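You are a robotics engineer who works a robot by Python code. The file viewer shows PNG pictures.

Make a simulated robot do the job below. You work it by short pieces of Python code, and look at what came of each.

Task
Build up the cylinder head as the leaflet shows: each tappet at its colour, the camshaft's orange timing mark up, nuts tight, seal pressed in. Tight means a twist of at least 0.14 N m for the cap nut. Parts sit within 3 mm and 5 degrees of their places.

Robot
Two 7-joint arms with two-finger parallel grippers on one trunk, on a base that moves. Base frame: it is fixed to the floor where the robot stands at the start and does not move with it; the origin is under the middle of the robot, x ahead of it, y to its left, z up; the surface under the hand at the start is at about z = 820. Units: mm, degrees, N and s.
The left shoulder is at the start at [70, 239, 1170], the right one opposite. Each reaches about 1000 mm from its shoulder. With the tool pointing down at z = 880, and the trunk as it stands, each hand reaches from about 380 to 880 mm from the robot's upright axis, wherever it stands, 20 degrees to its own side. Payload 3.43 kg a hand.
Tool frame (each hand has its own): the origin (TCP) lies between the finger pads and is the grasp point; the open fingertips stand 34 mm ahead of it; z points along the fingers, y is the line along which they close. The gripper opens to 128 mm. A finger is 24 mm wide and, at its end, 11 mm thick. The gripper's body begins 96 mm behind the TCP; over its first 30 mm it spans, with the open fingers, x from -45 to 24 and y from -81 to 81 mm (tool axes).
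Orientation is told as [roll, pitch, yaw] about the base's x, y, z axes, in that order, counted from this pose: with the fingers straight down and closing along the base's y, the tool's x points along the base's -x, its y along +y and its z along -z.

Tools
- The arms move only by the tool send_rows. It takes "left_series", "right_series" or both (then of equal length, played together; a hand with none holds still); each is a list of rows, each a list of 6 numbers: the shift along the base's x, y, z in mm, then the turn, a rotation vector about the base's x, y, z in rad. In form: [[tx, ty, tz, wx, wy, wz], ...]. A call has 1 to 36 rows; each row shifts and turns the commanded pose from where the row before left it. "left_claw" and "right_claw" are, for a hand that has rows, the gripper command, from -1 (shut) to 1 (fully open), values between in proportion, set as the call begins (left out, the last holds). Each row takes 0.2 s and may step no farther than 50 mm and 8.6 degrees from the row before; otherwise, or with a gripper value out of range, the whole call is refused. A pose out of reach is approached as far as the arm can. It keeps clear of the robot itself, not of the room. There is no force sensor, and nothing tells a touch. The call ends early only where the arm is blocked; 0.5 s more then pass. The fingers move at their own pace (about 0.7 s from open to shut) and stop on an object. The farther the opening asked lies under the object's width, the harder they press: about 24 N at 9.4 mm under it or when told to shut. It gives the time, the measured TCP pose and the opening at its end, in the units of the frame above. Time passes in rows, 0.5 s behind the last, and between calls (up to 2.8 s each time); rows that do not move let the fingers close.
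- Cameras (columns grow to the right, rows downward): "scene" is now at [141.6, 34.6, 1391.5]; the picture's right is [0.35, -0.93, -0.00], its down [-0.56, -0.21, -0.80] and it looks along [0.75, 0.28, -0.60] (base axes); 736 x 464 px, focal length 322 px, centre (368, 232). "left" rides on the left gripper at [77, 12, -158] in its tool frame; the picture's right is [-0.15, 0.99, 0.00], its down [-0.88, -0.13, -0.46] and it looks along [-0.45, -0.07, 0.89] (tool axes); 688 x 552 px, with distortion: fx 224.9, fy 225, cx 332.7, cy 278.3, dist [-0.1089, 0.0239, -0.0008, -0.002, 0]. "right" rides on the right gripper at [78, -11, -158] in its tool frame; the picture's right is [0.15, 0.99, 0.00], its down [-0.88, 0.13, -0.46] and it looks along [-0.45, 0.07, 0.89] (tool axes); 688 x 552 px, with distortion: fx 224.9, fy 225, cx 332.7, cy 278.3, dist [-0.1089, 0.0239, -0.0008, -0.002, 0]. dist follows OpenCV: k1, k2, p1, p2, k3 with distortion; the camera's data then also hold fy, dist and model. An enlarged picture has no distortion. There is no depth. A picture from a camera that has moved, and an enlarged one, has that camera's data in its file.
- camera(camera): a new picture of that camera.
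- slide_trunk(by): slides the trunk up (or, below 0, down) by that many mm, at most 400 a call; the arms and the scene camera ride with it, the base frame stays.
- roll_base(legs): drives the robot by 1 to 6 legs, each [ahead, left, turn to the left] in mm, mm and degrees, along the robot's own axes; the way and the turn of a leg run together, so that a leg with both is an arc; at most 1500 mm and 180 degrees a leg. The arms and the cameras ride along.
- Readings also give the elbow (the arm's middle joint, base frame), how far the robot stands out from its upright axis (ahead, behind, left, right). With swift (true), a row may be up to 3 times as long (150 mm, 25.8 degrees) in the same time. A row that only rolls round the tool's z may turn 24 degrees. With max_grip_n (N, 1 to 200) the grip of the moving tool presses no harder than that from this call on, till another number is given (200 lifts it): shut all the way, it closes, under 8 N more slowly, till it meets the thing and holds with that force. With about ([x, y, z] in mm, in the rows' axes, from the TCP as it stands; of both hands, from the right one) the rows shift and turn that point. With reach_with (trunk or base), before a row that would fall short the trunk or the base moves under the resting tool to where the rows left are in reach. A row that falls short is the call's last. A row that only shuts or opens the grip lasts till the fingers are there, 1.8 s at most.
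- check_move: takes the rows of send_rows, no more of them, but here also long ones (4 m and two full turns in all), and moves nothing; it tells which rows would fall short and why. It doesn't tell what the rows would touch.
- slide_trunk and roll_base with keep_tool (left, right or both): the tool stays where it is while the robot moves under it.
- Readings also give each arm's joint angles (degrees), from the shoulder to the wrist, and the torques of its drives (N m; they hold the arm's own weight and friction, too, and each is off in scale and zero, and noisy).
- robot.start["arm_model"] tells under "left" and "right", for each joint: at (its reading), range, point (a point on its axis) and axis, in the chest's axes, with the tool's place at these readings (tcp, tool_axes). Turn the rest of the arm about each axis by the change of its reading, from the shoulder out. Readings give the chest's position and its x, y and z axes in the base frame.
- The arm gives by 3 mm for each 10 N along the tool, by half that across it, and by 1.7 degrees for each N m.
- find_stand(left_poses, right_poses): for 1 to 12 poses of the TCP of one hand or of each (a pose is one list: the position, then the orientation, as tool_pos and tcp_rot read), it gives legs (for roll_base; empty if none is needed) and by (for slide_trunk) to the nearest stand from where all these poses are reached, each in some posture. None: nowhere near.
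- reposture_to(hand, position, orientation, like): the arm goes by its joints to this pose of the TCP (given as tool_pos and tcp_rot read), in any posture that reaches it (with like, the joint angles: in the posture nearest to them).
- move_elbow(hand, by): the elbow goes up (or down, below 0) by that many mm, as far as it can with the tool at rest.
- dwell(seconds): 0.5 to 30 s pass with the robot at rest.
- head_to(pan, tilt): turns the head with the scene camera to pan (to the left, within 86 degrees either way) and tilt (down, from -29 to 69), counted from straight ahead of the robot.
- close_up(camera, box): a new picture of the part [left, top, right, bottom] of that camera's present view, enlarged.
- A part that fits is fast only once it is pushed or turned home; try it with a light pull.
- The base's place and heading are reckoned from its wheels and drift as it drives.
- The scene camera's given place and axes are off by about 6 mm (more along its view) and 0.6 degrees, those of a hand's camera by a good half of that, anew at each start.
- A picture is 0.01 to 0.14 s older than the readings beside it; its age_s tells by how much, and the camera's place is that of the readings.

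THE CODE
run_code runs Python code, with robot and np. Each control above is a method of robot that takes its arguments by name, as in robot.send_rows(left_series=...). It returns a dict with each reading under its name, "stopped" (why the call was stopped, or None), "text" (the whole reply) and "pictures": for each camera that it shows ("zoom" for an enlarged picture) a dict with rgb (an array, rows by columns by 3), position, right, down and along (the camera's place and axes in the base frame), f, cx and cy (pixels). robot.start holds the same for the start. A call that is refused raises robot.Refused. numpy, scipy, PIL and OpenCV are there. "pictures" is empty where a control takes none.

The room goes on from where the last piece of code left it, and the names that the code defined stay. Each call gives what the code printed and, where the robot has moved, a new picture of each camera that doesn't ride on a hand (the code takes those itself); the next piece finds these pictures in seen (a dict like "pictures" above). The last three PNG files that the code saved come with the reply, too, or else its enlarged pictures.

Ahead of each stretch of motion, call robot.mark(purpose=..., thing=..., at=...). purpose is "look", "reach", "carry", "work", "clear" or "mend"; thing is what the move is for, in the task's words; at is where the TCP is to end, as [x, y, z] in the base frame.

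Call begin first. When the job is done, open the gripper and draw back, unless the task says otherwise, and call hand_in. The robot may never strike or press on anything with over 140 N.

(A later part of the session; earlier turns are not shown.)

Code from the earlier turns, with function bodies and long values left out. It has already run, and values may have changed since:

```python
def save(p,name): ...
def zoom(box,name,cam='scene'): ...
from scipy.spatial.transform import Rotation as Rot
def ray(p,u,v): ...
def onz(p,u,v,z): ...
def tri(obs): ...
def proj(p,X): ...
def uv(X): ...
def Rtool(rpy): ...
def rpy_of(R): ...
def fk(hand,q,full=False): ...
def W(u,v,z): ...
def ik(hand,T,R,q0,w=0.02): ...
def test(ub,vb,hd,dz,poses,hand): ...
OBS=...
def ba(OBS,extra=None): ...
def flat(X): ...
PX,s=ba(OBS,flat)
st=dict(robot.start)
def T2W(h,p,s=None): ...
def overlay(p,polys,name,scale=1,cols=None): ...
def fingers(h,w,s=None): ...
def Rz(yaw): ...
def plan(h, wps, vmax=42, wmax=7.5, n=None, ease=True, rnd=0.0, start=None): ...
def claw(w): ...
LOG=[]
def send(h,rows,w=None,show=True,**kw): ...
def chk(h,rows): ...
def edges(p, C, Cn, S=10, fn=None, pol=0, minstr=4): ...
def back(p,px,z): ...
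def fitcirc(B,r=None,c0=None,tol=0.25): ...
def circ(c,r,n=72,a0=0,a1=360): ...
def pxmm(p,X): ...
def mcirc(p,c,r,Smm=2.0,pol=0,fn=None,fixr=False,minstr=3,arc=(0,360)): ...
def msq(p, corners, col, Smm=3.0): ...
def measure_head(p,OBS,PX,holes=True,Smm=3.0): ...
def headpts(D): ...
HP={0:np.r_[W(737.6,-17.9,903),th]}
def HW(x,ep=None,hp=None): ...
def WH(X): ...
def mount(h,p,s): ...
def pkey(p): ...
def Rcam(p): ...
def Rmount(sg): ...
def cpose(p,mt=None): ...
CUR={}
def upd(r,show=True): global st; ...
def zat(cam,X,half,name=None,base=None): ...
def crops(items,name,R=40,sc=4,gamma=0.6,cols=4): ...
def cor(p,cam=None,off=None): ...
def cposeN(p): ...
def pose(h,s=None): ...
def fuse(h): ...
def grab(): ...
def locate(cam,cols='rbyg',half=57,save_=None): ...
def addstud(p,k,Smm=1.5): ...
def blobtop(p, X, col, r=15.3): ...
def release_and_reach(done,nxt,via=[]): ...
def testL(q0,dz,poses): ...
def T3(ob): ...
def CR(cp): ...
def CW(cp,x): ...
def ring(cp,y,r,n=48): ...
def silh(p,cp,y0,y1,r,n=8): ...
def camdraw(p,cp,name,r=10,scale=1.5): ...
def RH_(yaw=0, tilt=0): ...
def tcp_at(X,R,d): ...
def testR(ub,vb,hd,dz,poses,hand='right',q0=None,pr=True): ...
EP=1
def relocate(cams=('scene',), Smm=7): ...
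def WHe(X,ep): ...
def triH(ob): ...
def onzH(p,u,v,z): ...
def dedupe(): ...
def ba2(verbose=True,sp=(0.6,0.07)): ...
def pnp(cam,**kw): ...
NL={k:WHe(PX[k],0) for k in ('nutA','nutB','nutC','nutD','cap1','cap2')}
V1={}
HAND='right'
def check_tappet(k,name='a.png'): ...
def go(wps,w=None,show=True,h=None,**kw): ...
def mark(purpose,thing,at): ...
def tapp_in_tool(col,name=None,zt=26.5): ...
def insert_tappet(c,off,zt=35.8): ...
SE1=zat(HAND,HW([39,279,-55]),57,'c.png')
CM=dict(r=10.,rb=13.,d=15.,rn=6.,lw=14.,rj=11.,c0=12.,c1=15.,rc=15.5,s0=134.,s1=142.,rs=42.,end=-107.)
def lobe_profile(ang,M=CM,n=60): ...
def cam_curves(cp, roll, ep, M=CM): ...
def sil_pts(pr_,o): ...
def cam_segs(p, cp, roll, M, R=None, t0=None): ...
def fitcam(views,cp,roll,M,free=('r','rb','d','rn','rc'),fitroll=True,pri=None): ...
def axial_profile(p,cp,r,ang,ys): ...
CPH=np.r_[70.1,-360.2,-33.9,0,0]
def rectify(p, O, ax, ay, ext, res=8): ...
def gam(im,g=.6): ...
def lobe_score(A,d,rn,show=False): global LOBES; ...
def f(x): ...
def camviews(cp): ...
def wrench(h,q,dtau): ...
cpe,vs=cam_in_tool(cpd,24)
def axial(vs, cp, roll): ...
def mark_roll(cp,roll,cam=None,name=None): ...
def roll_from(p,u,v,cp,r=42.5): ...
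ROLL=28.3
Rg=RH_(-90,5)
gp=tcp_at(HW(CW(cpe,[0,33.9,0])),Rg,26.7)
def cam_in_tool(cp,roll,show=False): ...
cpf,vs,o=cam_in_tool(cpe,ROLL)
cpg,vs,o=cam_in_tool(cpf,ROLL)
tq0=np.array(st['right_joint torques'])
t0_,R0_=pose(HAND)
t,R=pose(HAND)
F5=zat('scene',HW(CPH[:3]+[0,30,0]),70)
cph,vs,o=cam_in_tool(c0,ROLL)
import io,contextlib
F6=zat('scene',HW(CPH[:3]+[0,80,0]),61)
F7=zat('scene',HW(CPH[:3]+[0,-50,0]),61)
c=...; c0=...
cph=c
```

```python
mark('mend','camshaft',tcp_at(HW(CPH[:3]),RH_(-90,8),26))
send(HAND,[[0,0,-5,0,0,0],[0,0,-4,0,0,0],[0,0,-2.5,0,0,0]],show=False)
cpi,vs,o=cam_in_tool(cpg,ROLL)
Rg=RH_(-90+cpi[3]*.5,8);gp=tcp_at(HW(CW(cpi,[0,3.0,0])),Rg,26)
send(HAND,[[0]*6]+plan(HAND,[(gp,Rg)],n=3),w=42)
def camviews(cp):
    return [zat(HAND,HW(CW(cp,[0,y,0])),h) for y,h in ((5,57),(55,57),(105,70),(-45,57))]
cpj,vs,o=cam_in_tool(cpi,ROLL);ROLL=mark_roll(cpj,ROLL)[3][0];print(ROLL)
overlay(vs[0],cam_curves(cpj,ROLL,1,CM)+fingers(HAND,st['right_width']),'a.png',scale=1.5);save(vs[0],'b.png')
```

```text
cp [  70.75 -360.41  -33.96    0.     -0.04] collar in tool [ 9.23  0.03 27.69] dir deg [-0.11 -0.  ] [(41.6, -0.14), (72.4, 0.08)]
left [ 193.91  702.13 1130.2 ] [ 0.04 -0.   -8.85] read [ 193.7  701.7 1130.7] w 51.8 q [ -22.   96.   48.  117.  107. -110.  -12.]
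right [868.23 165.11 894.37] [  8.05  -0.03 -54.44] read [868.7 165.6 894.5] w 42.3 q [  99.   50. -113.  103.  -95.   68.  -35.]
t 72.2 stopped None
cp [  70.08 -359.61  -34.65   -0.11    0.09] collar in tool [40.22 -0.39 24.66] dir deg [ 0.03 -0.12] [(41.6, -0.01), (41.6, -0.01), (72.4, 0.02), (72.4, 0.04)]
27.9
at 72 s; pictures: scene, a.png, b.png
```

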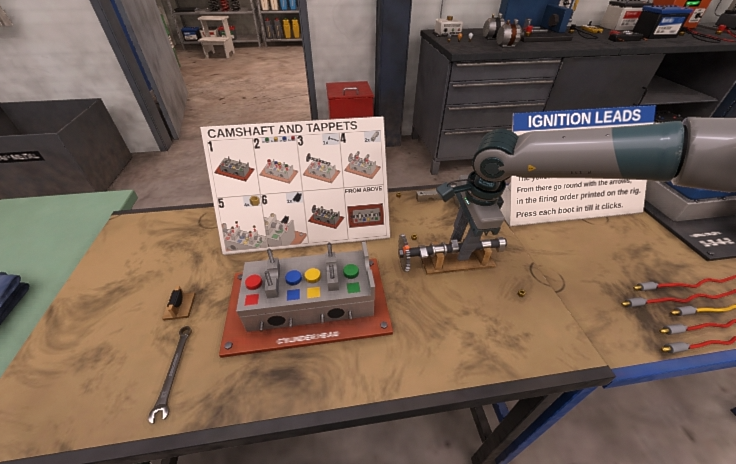

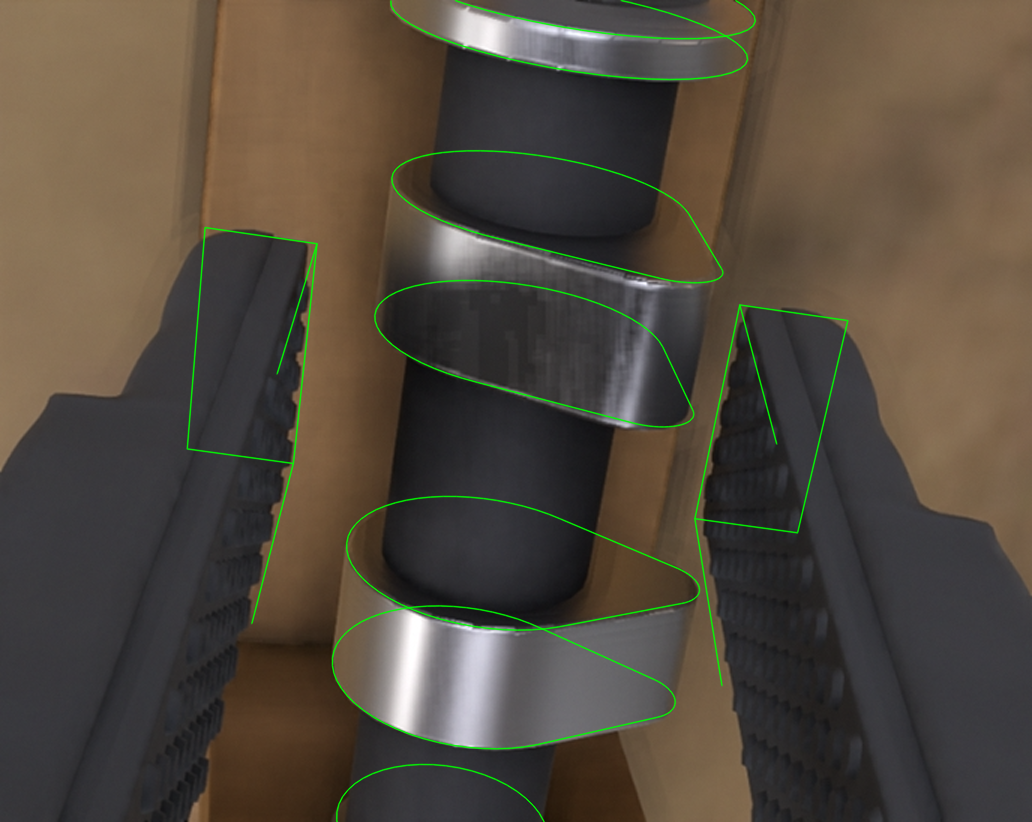

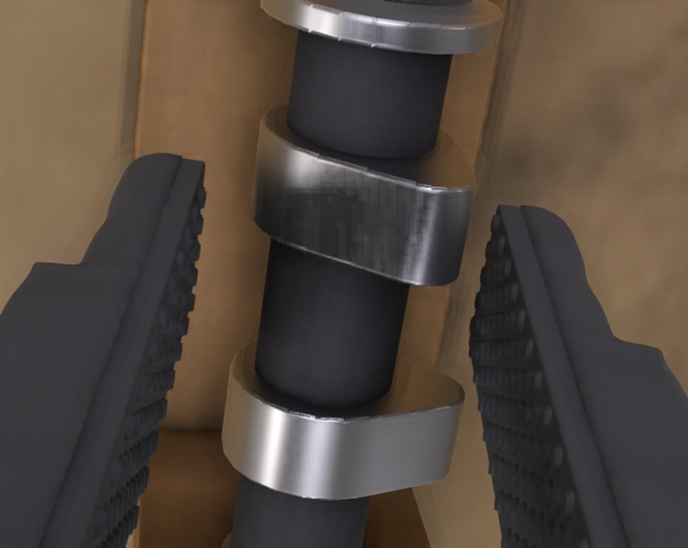

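```python
t,R=pose(HAND)
send(HAND,[[0]*6,[float(x) for x in np.r_[R@[-2.5,-.3,-.8],0,0,0]],[float(x) for x in np.r_[R@[-1.6,0,0],0,0,0]]],w=36.5)
cpk,vs,o=cam_in_tool(cpj,ROLL);print('gap centre at tool x',o[0]-43.3)
overlay(vs[0],cam_curves(cpk,ROLL,1,CM)+fingers(HAND,st['right_width']),'a.png',scale=1.5)
```

```text
right [869.2  161.17 896.08] [  8.08  -0.03 -54.36] read [869.1 161.6 895.5] w 36.3 q [  99.   50. -113.  104.  -95.   69.  -36.]
t 73.5 stopped None
cp [  69.39 -360.05  -33.7    -0.04   -0.03] collar in tool [43.54  0.28 25.62] dir deg [0.02 0.  ] [(41.6, 0.02), (41.6, 0.05), (72.4, 0.0), (72.4, -0.02)]
gap centre at tool x 0.24077150967151795
at 73 s; pictures: scene, a.png
```

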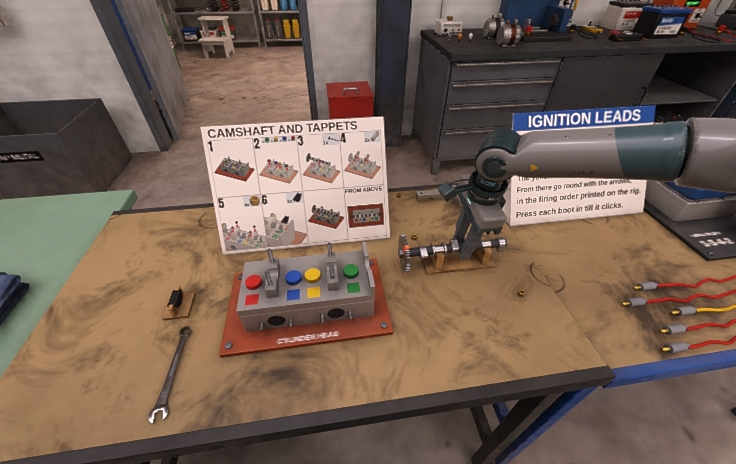

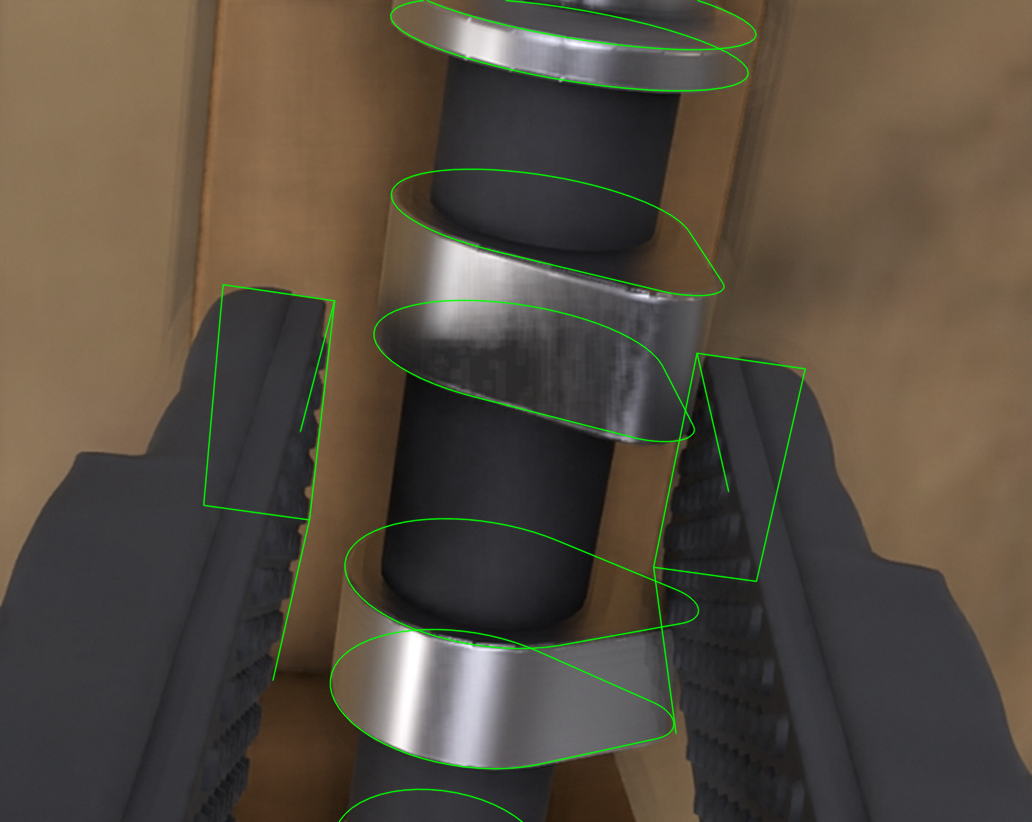

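```python
send(HAND,[[0]*6],w=0)
cpl,vs,o=cam_in_tool(cpk,ROLL);print('gap centre at tool x',o[0]-43.3);ROLL=mark_roll(cpl,ROLL)[3][0];print(ROLL)
overlay(vs[0],cam_curves(cpl,ROLL,1,CM),'a.png',scale=1.5)
```

```text
right [869.51 161.21 896.17] [  8.1    0.08 -54.37] read [869.4 161.6 895.6] w 20.2 q [  99.   50. -112.  104.  -95.   68.  -36.]
t 74.0 stopped None
cp [  69.29 -360.16  -33.06   -0.11   -0.24] collar in tool [43.53 -0.   25.26] dir deg [0.03 0.32] [(41.6, 0.09), (41.6, 0.08), (72.4, -0.08), (72.4, -0.06)]
gap centre at tool x 0.226180944534633
23.2
at 74 s; pictures: scene, a.png
```

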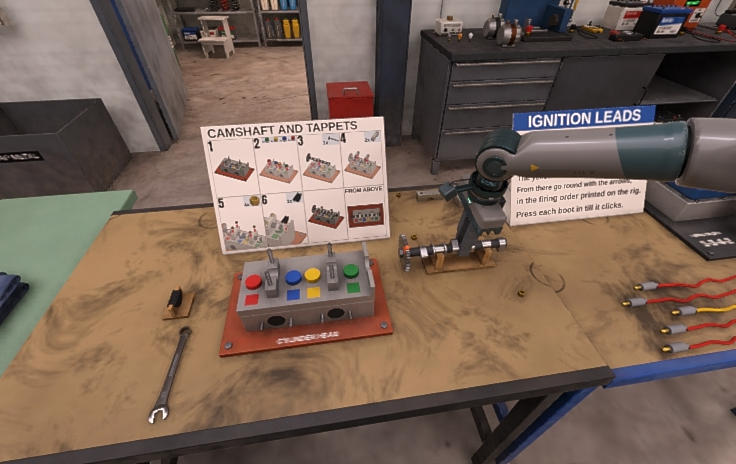

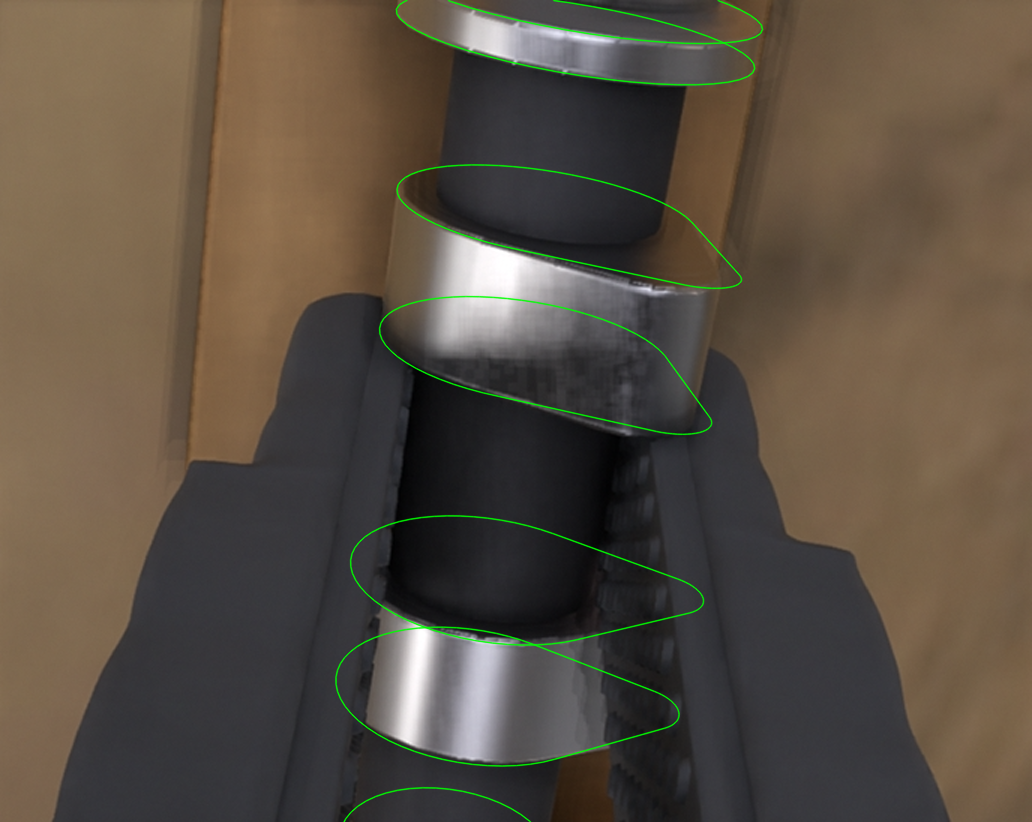

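```python
t0_,R0_=pose(HAND);mark('carry','camshaft',tcp_at(HW([0,0,24]),RH_(-90,-20),25.4))
send(HAND,[[0,0,4,0,0,0],[0,0,6,0,0,0],[0,0,4,0,0,0]]);t,R=pose(HAND);print(t-t0_)
c0=cpl.copy();c0[:3]+=WH(t)-WH(t0_);F5=zat('scene',HW(CPH[:3]+[0,30,0]),70);overlay(F5,cam_curves(c0,27,1,CM),'c.png',scale=1.3)
cpm,vs,o=cam_in_tool(c0,27);pm,u,v,rr=mark_roll(cpm,27,name='a.png');print(u,v,rr);overlay(vs[0],cam_curves(cpm,27,1,CM),'b.png')
```

```text
left [ 193.73  701.85 1130.94] [-0.02  0.1  -8.89] read [ 194.2  702.6 1131. ] w 51.8 q [ -22.   96.   48.  117.  107. -110.  -12.]
right [869.88 161.85 909.31] [  7.89  -0.15 -54.26] read [869.3 162.1 909. ] w 20.2 q [ 101.   50. -113.  104.  -93.   70.  -36.]
t 76.3 stopped None
[ 0.38  0.63 13.14]
cp [  69.72 -360.23  -19.5    -0.29   -1.88] collar in tool [43.24 -0.04 25.9 ] dir deg [0.12 1.76] [(41.6, -0.1), (41.6, -0.1), (72.4, -0.15), (72.4, -0.16)]
328.45415741847364 189.14307666040636 (28.7, 138.7)
at 76 s; pictures: scene, c.png, a.png, b.png
```

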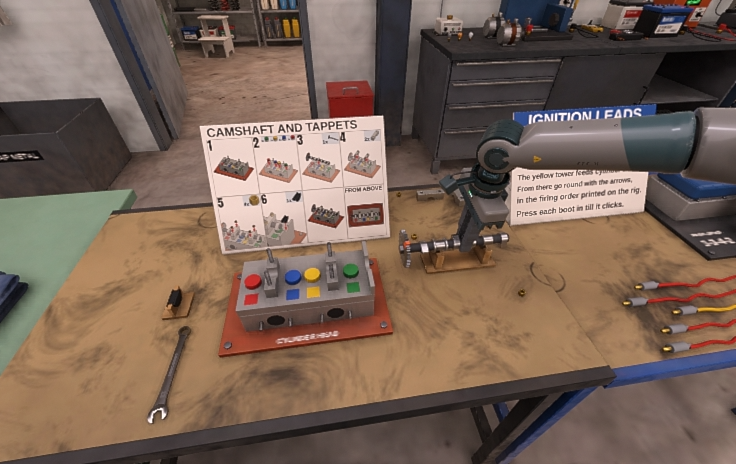

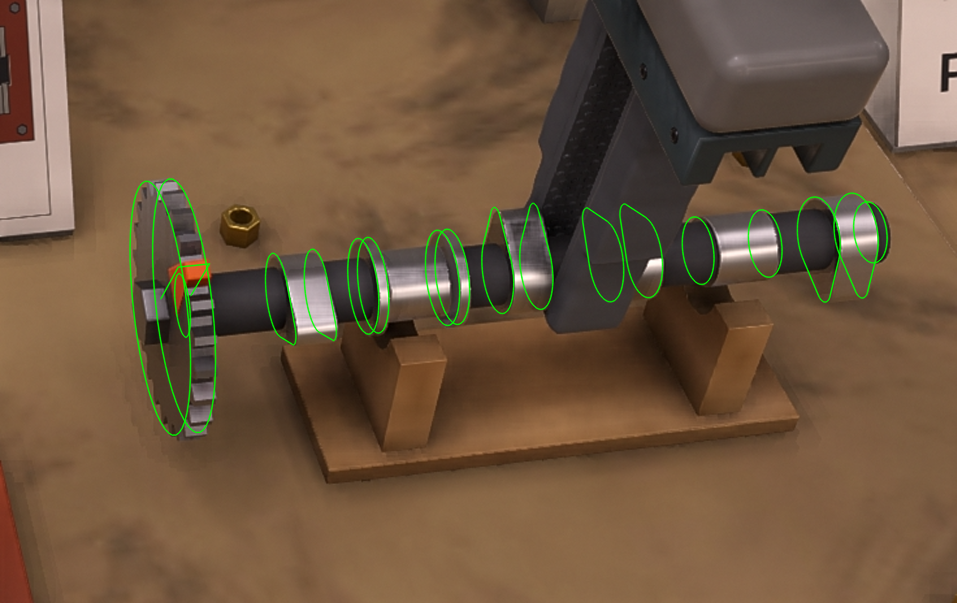

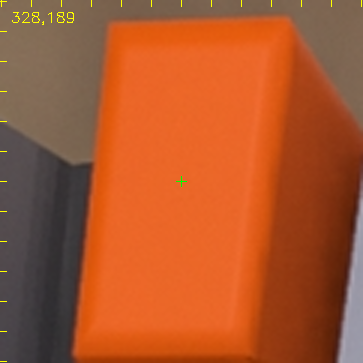

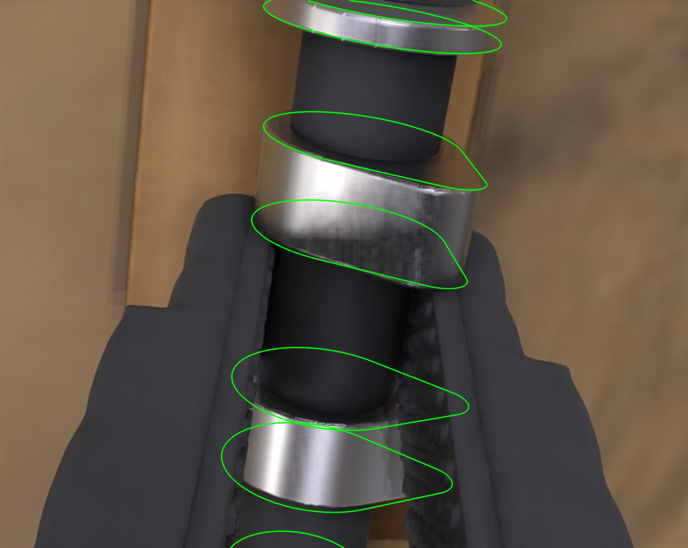

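```python
ROLL=28.7
def Rhead(): return Rot.from_euler('z',HP[EP][3],degrees=True).as_matrix()
def cam_world(cp,roll): return HW(cp[:3]),Rhead()@CR(cp)@Rot.from_euler('y',-roll,degrees=True).as_matrix()
def held(cp,roll):
    t,R=pose(HAND);o,Q=cam_world(cp,roll);return R.T@(o-t),R.T@Q
def tool_for(cp,roll,G):
    o,Q=cam_world(np.array(cp,float),roll);R=Q@G[1].T;return o-R@G[0],R
G=held(cpm,ROLL)
wps=[tool_for([70,-360,15,0,0],ROLL-3,G),tool_for([55,-335,85,0,0],18,G),tool_for([25,-270,120,0,0],10,G),tool_for([0,-40,120,0,0],0,G),tool_for([0,0,100,0,0],0,G),tool_for([0,0,52,0,0],0,G)]
print(rpy_of(wps[-1][1]))
go(wps,vmax=32,rnd=.6)
locate(HAND);locate('scene')
for k in ('s1F','s1B'): addstud(zat(HAND,PX[k],57),k)
pnp(HAND)
t,R=pose(HAND);c0=np.r_[WH(t+R@G[0]),0,0];cpn,vs,o=cam_in_tool(c0,0);pm,u,v,rr=mark_roll(cpn,0,name='a.png');print(rr)
overlay(vs[1],cam_curves(cpn,0,1,CM)+[HW([[-38,47,24],[38,47,24],[38,67,24],[-38,67,24],[-38,47,24]])],'b.png',scale=1.3)
F5=zat('scene',HW([0,20,40]),75);overlay(F5,cam_curves(cpn,0,1,CM),'c.png',scale=1.3)
```

```text
[-20.81   1.69 -54.84]
left [ 193.34  702.01 1130.78] [-0.1  -0.01 -8.86] read [ 193.8  701.3 1131.3] w 51.8 q [ -22.   96.   48.  117.  107. -110.  -12.]
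right [614.6  419.83 978.58] [-20.49   1.84 -54.87] read [614.1 420.4 979.3] w 20.2 q [ 100.    7. -105.   77.  -57.   85.  -24.]
t 81.4 stopped None
pnp right 1 pts [-0.13  0.19  0.09 -0.01 -0.01 -0.  ] rms 0.03
pnp scene 40 pts [ 0.12 -0.11  0.2   0.01  0.02  0.  ] rms 0.14
s1F [-27.94  56.97  60.44] 2.99 72
s1B [28.2  57.09 60.44] 3.01 72
pnp right 3 pts [-0.32  0.25  0.18  0.   -0.    0.05] rms 0.2
cp [-0.04 -1.06 49.33 -0.51  1.4 ] collar in tool [43.38  0.08 26.84] dir deg [0.08 0.43] [(41.6, -0.13), (41.6, -0.11), (72.4, 0.14), (72.4, 0.12)]
(0.4, 138.8)
at 81 s; pictures: scene, a.png, b.png, c.png
```

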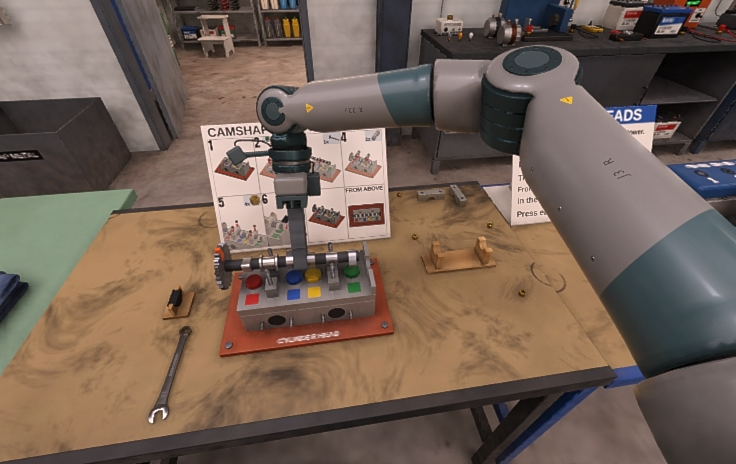

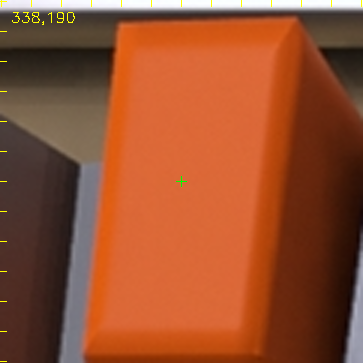

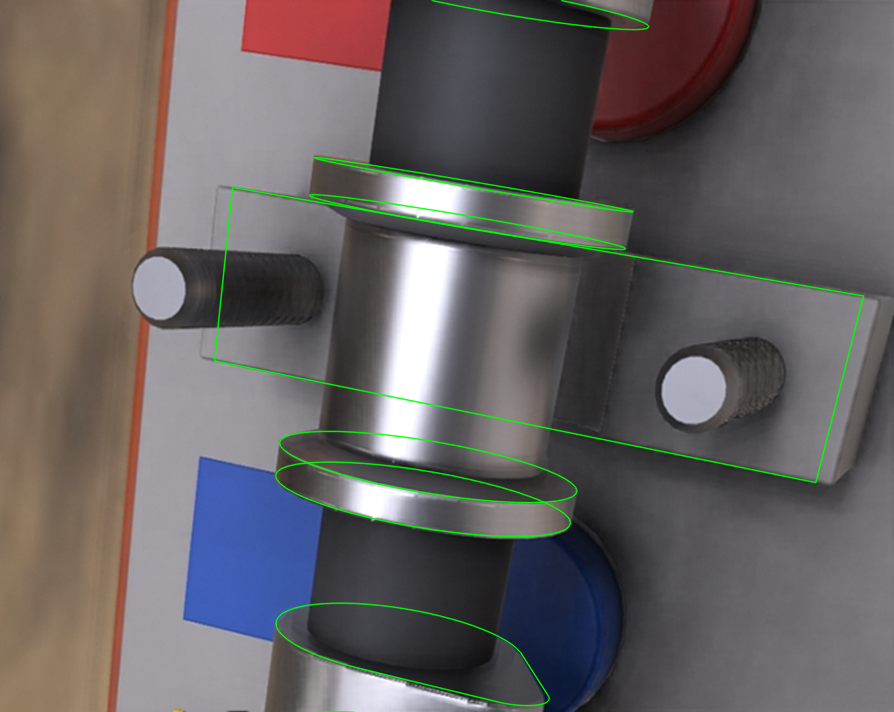

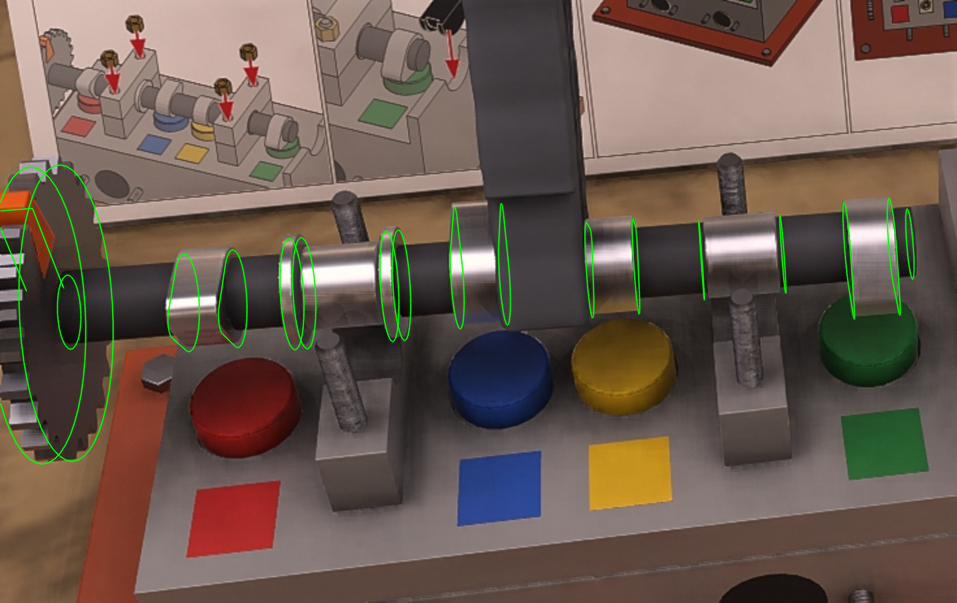

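```python
def cam_both(cp,roll):
    vs=camviews(cp);ss=[zat('scene',HW(CW(cp,[0,y,0])),61) for y in (70,-50)]
    with contextlib.redirect_stdout(io.StringIO()):
        c=cp.copy()
        for i in range(2):
            c,_,_=fitcam(vs+ss,c,roll,CM,free=(),fitroll=False);a=axial(vs,c,roll)
            if a: c[:3]+=CR(c)@[0,np.median([x[1] for x in a]),0]
    t,R=pose(HAND);o=R.T@(HW(CW(c,[0,0,0]))-t);d=R.T@(HW(CW(c,[0,1,0]))-HW(CW(c,[0,0,0])));print('cp',c,'centre in tool',o,'dir deg',np.degrees(d[1:]),a);return c,vs,ss
cpo,vs,ss=cam_both(cpn,0);rr=roll_from(pm,u,v,cpo);print(rr,mark_roll(cpo,0,'scene',name='a.png')[3])
overlay(ss[1],cam_curves(cpo,0,1,CM),'b.png',scale=1.3);overlay(ss[0],cam_curves(cpo,0,1,CM),'c.png',scale=1.3)
```

```text
cp [ 0.33 -0.88 50.31 -0.57  1.65] centre in tool [ 0.3   0.02 25.48] dir deg [0.06 0.17] [(41.6, 0.0), (41.6, -0.03), (72.4, 0.02), (72.4, 0.0)]
(0.2, 138.1) (-1.0, 138.0)
at 81 s; pictures: a.png, b.png, c.png
```

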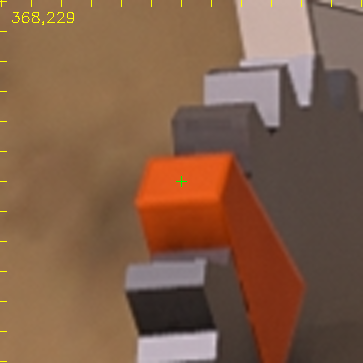

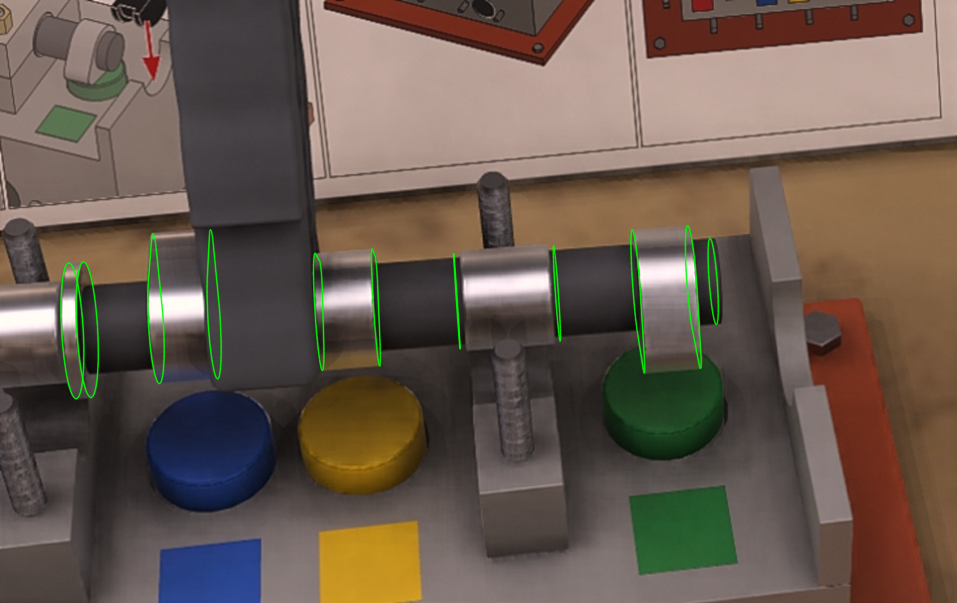

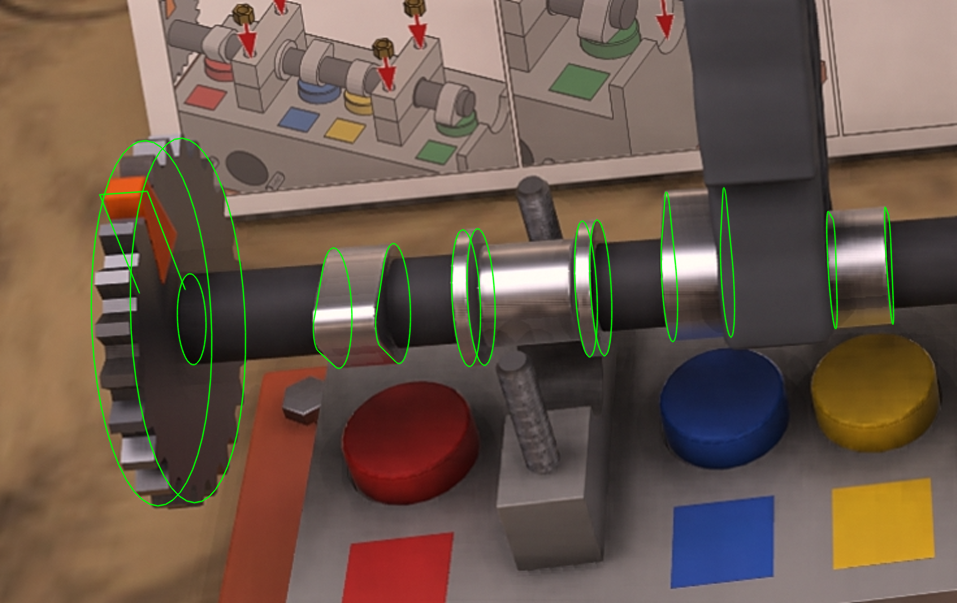

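```python
G=held(cpo,0.0)
a=tool_for([0,0,44,0,0],0,G);b=tool_for([0,0,23.8,0,0],0,G)
rows=plan(HAND,[a],n=1)+plan(HAND,[b],n=3,start=a)
send(HAND,rows);locate(HAND);locate('scene')
for k in ('s1F','s1B'): addstud(zat(HAND,PX[k],57),k)
pnp(HAND);t,R=pose(HAND)
cpp,vs,ss=cam_both(np.r_[WH(t+R@G[0]),0,0],0);print(mark_roll(cpp,0)[3],mark_roll(cpp,0,'scene')[3])
overlay(ss[1],cam_curves(cpp,0,1,CM),'b.png');save(ss[0],'c.png');save(vs[1],'a.png')
```

```text
right [613.12 419.85 952.95] [-20.35   0.5  -54.46] read [612.9 419.1 952.1] w 20.2 q [  99.    6. -106.   77.  -59.   85.  -25.]
t 82.6 stopped None
pnp right 6 pts [ 0.22  0.43 -0.16 -0.01  0.01 -0.  ] rms 0.17
pnp scene 40 pts [ 0.08 -0.07  0.28  0.    0.03  0.  ] rms 0.14
s1F [-28.16  56.85  60.44] 2.99 72
s1B [27.96 56.8  60.44] 3.0 72
pnp right 8 pts [ 0.46  0.2  -0.3  -0.07 -0.04 -0.03] rms 0.2
cp [-0.02 -0.54 24.9  -0.04  0.17] centre in tool [ 0.27  0.05 25.47] dir deg [0.04 0.26] [(41.6, -0.01), (41.6, -0.05), (72.4, 0.03), (72.4, 0.06)]
(0.3, 138.1) (-1.3, 138.0)
at 83 s; pictures: scene, b.png, c.png, a.png
```

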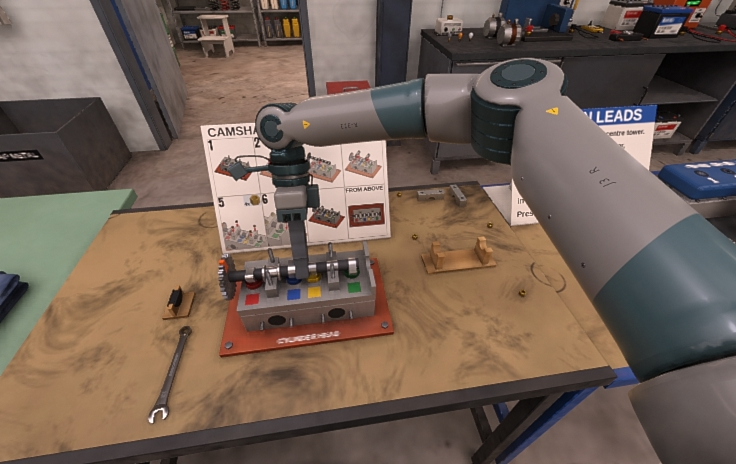

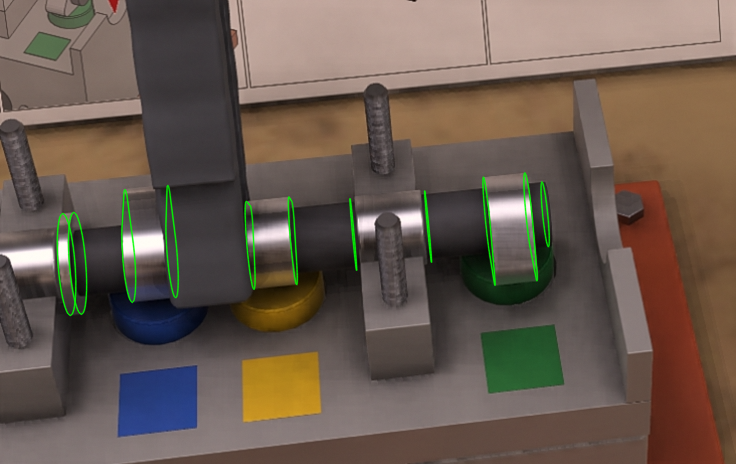

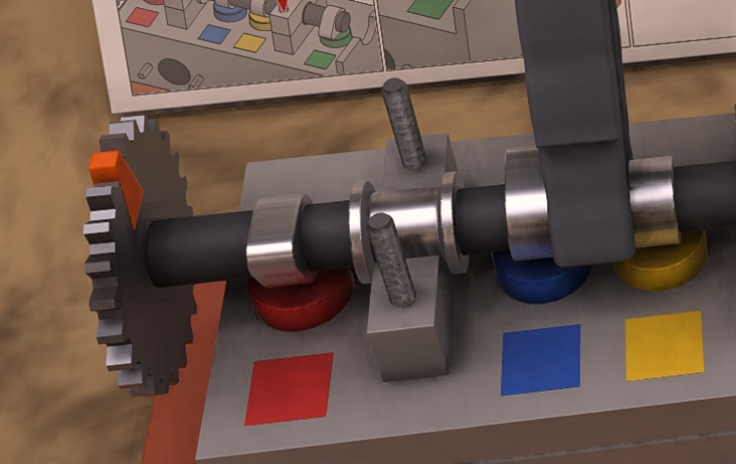

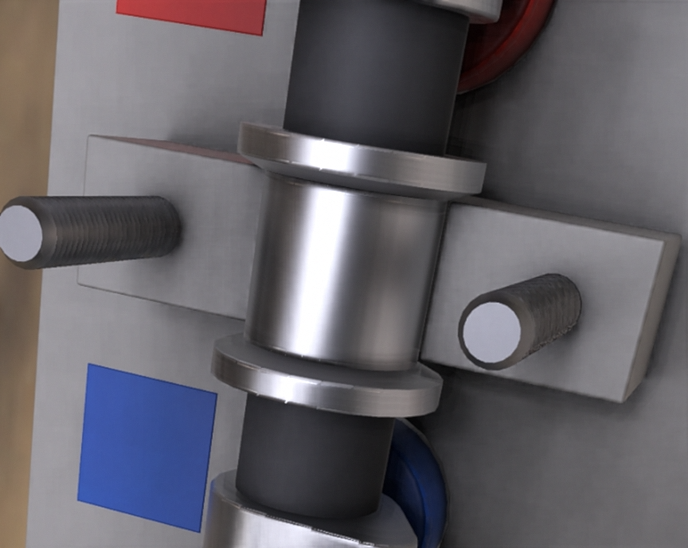

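```python
send(HAND,[[float(x) for x in np.r_[Rhead()@[0,.4,-1.6],0,0,0]]],show=False)
def reloc():
    with contextlib.redirect_stdout(io.StringIO()):
        locate(HAND);locate('scene')
        for k in ('s1F','s1B'): addstud(zat(HAND,PX[k],57),k)
        pnp(HAND)
reloc();cpq,vs,ss=cam_both(cpp-[0,0,.5,0,0],0);print(mark_roll(cpq,0)[3],mark_roll(cpq,0,'scene')[3])
mark('clear','camshaft',pose(HAND)[0]+[0,0,90])
send(HAND,[[0]*6],w=48)
reloc();cpr,vs,ss=cam_both(cpq,0);print(mark_roll(cpr,0,name='a.png')[3],mark_roll(cpr,0,'scene')[3])
save(ss[0],'c.png');save(vs[0],'b.png')
```

```text
cp [-0.11 -0.58 24.82 -0.02  0.18] centre in tool [ 0.25  0.05 25.43] dir deg [0.03 0.27] [(41.6, -0.01), (41.6, -0.08), (72.4, 0.0), (72.4, 0.06)]
(0.3, 138.1) (-1.4, 138.0)
right [612.55 420.59 952.01] [-20.41   0.28 -54.36] read [611.1 421.1 952.5] w 48.3 q [  98.    6. -106.   76.  -59.   85.  -25.]
t 83.9 stopped None
cp [ 0.12 -0.53 24.51  0.    0.03] centre in tool [ 0.07  0.57 24.35] dir deg [0.03 0.24] [(41.6, -0.02), (41.6, -0.03), (72.4, 0.04), (72.4, 0.07)]
(0.2, 138.0) (-1.2, 138.0)
at 84 s; pictures: scene, a.png, c.png, b.png
```

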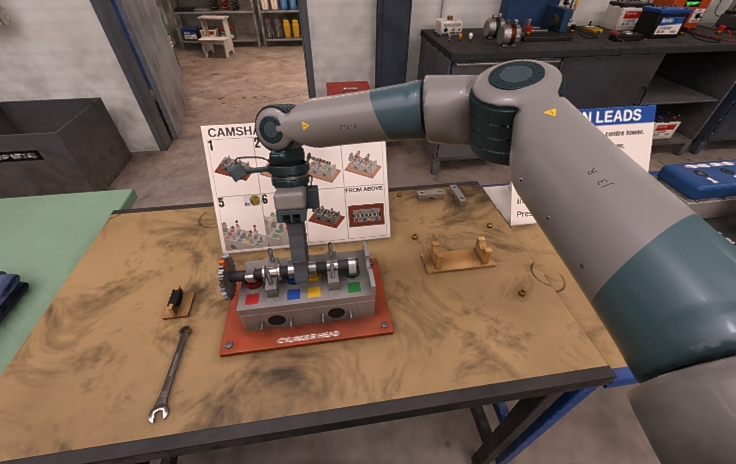

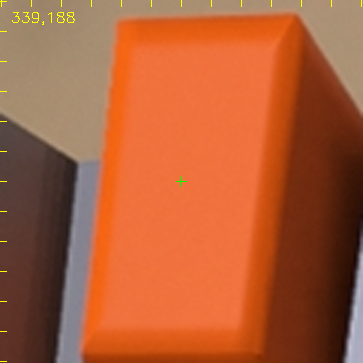

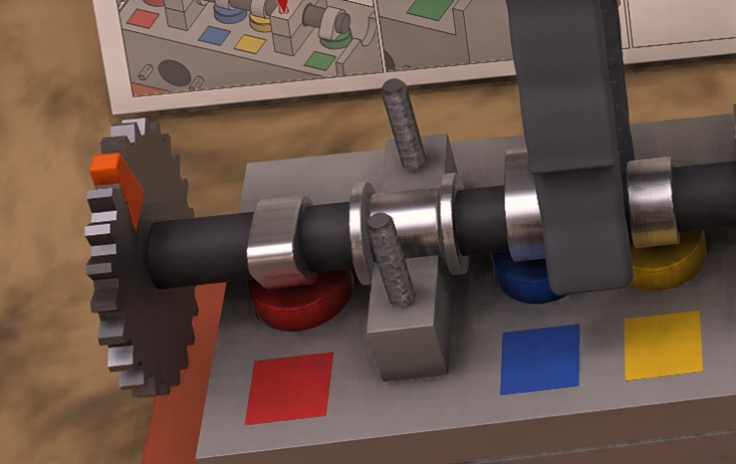

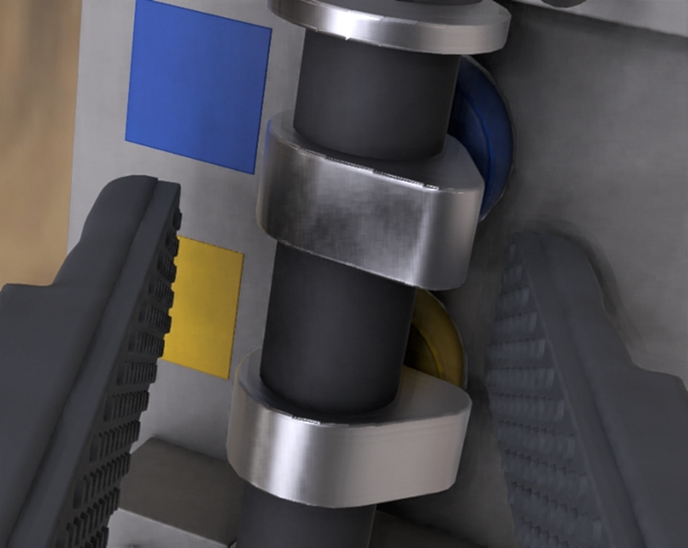

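```python
ZTAB=-84.3
V1['scene','cap1b']=zat('scene',HW([325,-400,-70]),61,'a.png')
sc=[onzH(SE1,u,v,-52) for u,v in ((184,238),(404,283),(383,371),(170,330))];print(np.array(sc))
PB={k:(HW(np.r_[NL[k][:2],-47]),RH_(-90)) for k in NL}
PB.update({'s1F':(HW([-28,57,90]),RH_(0)),'s1B':(HW([28,57,90]),RH_(0)),'s2F':(HW([-28,-57,90]),RH_(0)),'seal':(HW([39,279,-30]),RH_(0)),'sealup':(HW([39,279,100]),RH_(0)),'sealplace':(HW([0,-129,50]),RH_(0))})
for ub in (275,290):
  for vb in (-40,-10,20):
    print(ub,vb,[(hd,dz,round(testR(ub,vb,hd,dz,PB,pr=False))) for hd in (36,42) for dz in (-60,20)])
testR(285,-10,38,-20,PB)
```

```text
[[  9.41 278.86 -52.  ]
 [ 51.61 278.9  -52.  ]
 [ 51.53 266.32 -52.  ]
 [  9.59 266.09 -52.  ]]
275 -40 [(36, -60, -8), (36, 20, -6), (42, -60, 6), (42, 20, 6)]
275 -10 [(36, -60, 3), (36, 20, 3), (42, -60, 11), (42, 20, 11)]
275 20 [(36, -60, 8), (36, 20, 8), (42, -60, 12), (42, 20, 10)]
290 -40 [(36, -60, -6), (36, 20, -5), (42, -60, 6), (42, 20, 6)]
290 -10 [(36, -60, 3), (36, 20, 4), (42, -60, 11), (42, 20, 9)]
290 20 [(36, -60, 8), (36, 20, 8), (42, -60, 10), (42, 20, 8)]
   nutA [ 83.  89. -94. 127. -96.  82. -50.] 0.0 elbow z 1143
   nutB [ 86.  64. -94.  84. -91.  83. -67.] 0.0 elbow z 1135
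   nutC [ 88.  50. -96. 100. -93.  83. -37.] 0.0 elbow z 1136
   nutD [ 86.  26. -93.  45. -89.  85. -69.] 0.0 elbow z 1124
   cap1 [ 86.  36. -93.  52. -89.  84. -72.] 0.0 elbow z 1126
   cap2 [ 86.  41. -93.  49. -89.  84. -80.] 0.0 elbow z 1126
   s1F [101.  12. -88. 118. -79.  89. -72.] 0.0 elbow z 1232
   s1B [100.  13. -90. 109. -79.  89. -82.] 0.0 elbow z 1229
   s2F [101.  29. -89. 129. -78.  89. -77.] 0.0 elbow z 1228
   seal [ 87. -17. -94.  73. -91.  86. -88.] 0.0 elbow z 1132
   sealup [101. -17. -90.  71. -79.  91. -89.] 0.0 elbow z 1229
   sealplace [ 98.  40. -93. 130. -84.  88. -88.] 0.0 elbow z 1198
at 84 s; pictures: a.png
```

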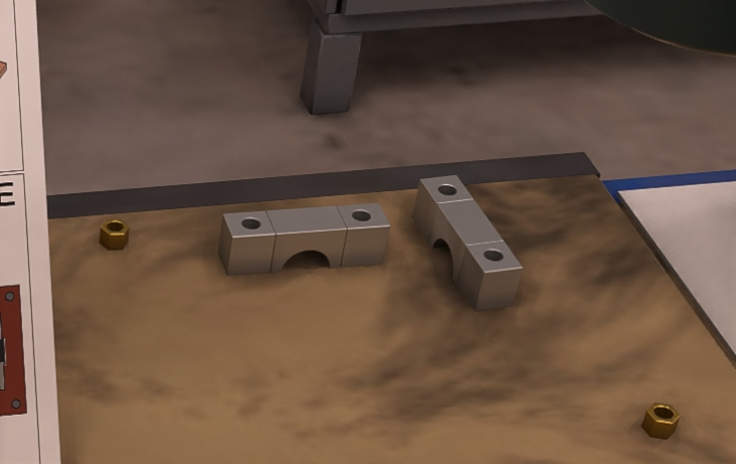

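```python
t,R=pose(HAND);p1=t-R[:,2]*45;p2=HW([20,-40,150]);p3=HW([40,-480,140])
mark('clear','camshaft',p2)
go([(p1,R),(np.r_[p1[:2],p2[2]-20],None),(HW([25,-120,150]),RH_(-90,-8)),(p3,RH_(-95))],rnd=.6,w=None)
locate('scene');ss=[zat('scene',HW([0,y,24]),61) for y in (70,-50)];save(ss[0],'a.png');print(mark_roll(cpr,0,'scene')[3])
x,y,hd=st['robot x, y, heading'];d=W(280,0,0)[:2]-[x,y];c_,s_=np.cos(np.radians(hd)),np.sin(np.radians(hd));d=np.array([c_*d[0]+s_*d[1],-s_*d[0]+c_*d[1]]);tt=np.radians(41-hd)
Vm=np.array([[np.sin(tt),-(1-np.cos(tt))],[1-np.cos(tt),np.sin(tt)]])/tt;ab=np.linalg.solve(Vm,d);print(ab)
mark('reach','bearing cap',HW(NL['cap2']+[0,0,22]))
r=robot.roll_base(legs=[[float(ab[0]),float(ab[1]),float(np.degrees(tt))]]);EP=2;HP[2]=HP[1].copy();upd(r);print(r['text'])
```

```text
left [ 194.08  701.92 1130.41] [-0.01 -0.   -8.88] read [ 193.8  701.4 1130. ] w 51.8 q [ -22.   96.   48.  117.  107. -110.  -12.]
right [ 919.39   48.27 1043.71] [ -0.19   0.16 -59.29] read [ 919.    48.9 1043.3] w 48.3 q [ 114.   59. -111.   95.  -78.   89.  -52.]
t 87.7 stopped None
pnp scene 40 pts [ 0.09 -0.07  0.24  0.    0.03  0.01] rms 0.14
(-1.4, 138.1)
[108.72  62.03]
left [ 189.94  814.91 1130.43] [ 0.04  0.03 -4.38] read [ 189.   814.6 1130.9] w 51.8 q [ -22.   96.   48.  117.  107. -110.  -12.]
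right [ 963.62  221.78 1044.45] [ -0.1    0.25 -54.7 ] read [ 963.1  221.3 1043.7] w 48.3 q [ 114.   59. -111.   95.  -78.   89.  -52.]
t 89.9 stopped None
t: 89.9
left_tool_pos: [189.0, 814.6, 1130.9]
left_tcp_rot: [0.1, 0.1, -4.4]
left_width: 51.8
left_joint angles: [-22.4, 95.6, 48.0, 116.8, 106.8, -109.9, -11.9]
left_joint torques: [9.24, 19.29, 9.6, -2.65, -0.13, 0.23, 0.04]
left_elbow: [-121.7, 744.7, 1244.2]
right_tool_pos: [963.1, 221.3, 1043.7]
right_tcp_rot: [-0.1, 0.3, -54.7]
right_width: 48.3
right_joint angles: [114.1, 59.4, -111.0, 94.7, -77.9, 88.9, -51.8]
right_joint torques: [16.36, -9.0, 13.72, -3.25, -0.42, 0.29, 0.21]
right_elbow: [834.8, -96.7, 1279.6]
trunk travel left (down, up): [-672.0, 268.0]
robot x, y, heading: [220.8, 159.9, 40.4]
stands out: [669.0, 299.0, 739.0, 672.0]
chest position: [225.2, 163.6, 1191.0]
chest axes: [[0.7598, 0.6501, -0.0031], [-0.6501, 0.7598, -0.0004], [0.0021, 0.0023, 1.0]]
head pan, tilt: [-8.1, 42.1]
at 90 s; pictures: scene, a.png
```

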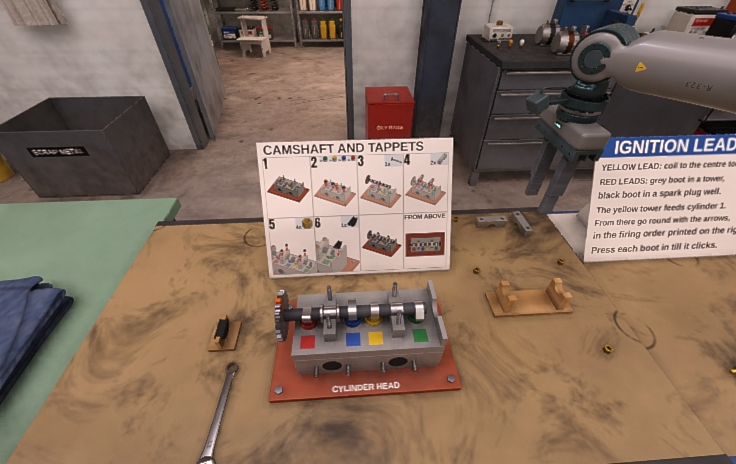

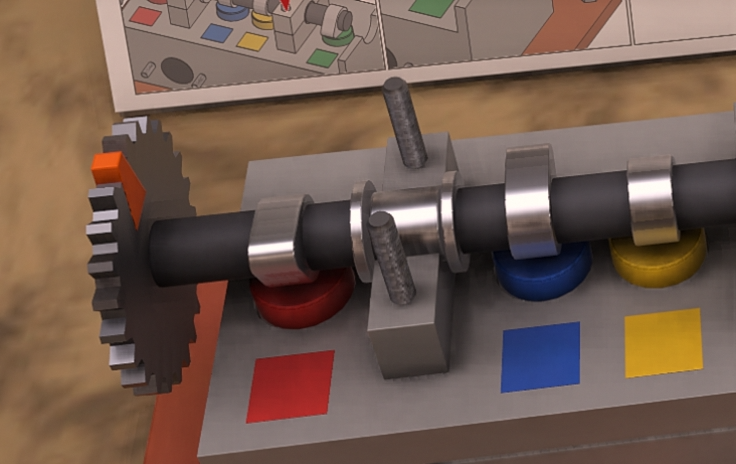

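```python
relocate();locate('scene')
def addstud(p,k,Smm=1.5,quiet=False):
    for pol in (-1,1):
        m=mcirc(p,PX[k],3.0,Smm=Smm,pol=pol,minstr=2)
        if m and m[2]>55 and 2.75<m[1]<3.3:
            OBS[k]=[o for o in OBS[k] if o[0] is not p]+[(p,*proj(cor(p),m[0]))]
            if not quiet: print(k,WH(m[0]),round(m[1],2),m[2])
            return True
    return False
locate(HAND);save(CUR[HAND],'a.png')
V2={}
for k in NL:
    for cam in ('scene','right'): V2[cam,k]=zat(cam,HW(NL[k]),57 if cam=='right' else 61)
K1=zat('right',HW([320,-400,-65]),70,'b.png');K2=zat('scene',HW([320,-380,-65]),61,'c.png')
```

```text
16 {0: array([603.93, 420.69, 904.19,  36.31]), 1: array([605.91, 415.67, 904.46,  35.67]), 2: array([606.13, 412.73, 904.46,  35.41])} 0.10893581841431672
pnp scene 40 pts [-0.03 -0.06  0.05 -0.01  0.    0.01] rms 0.13
pnp right nothing seen
at 90 s; pictures: a.png, b.png, c.png
```

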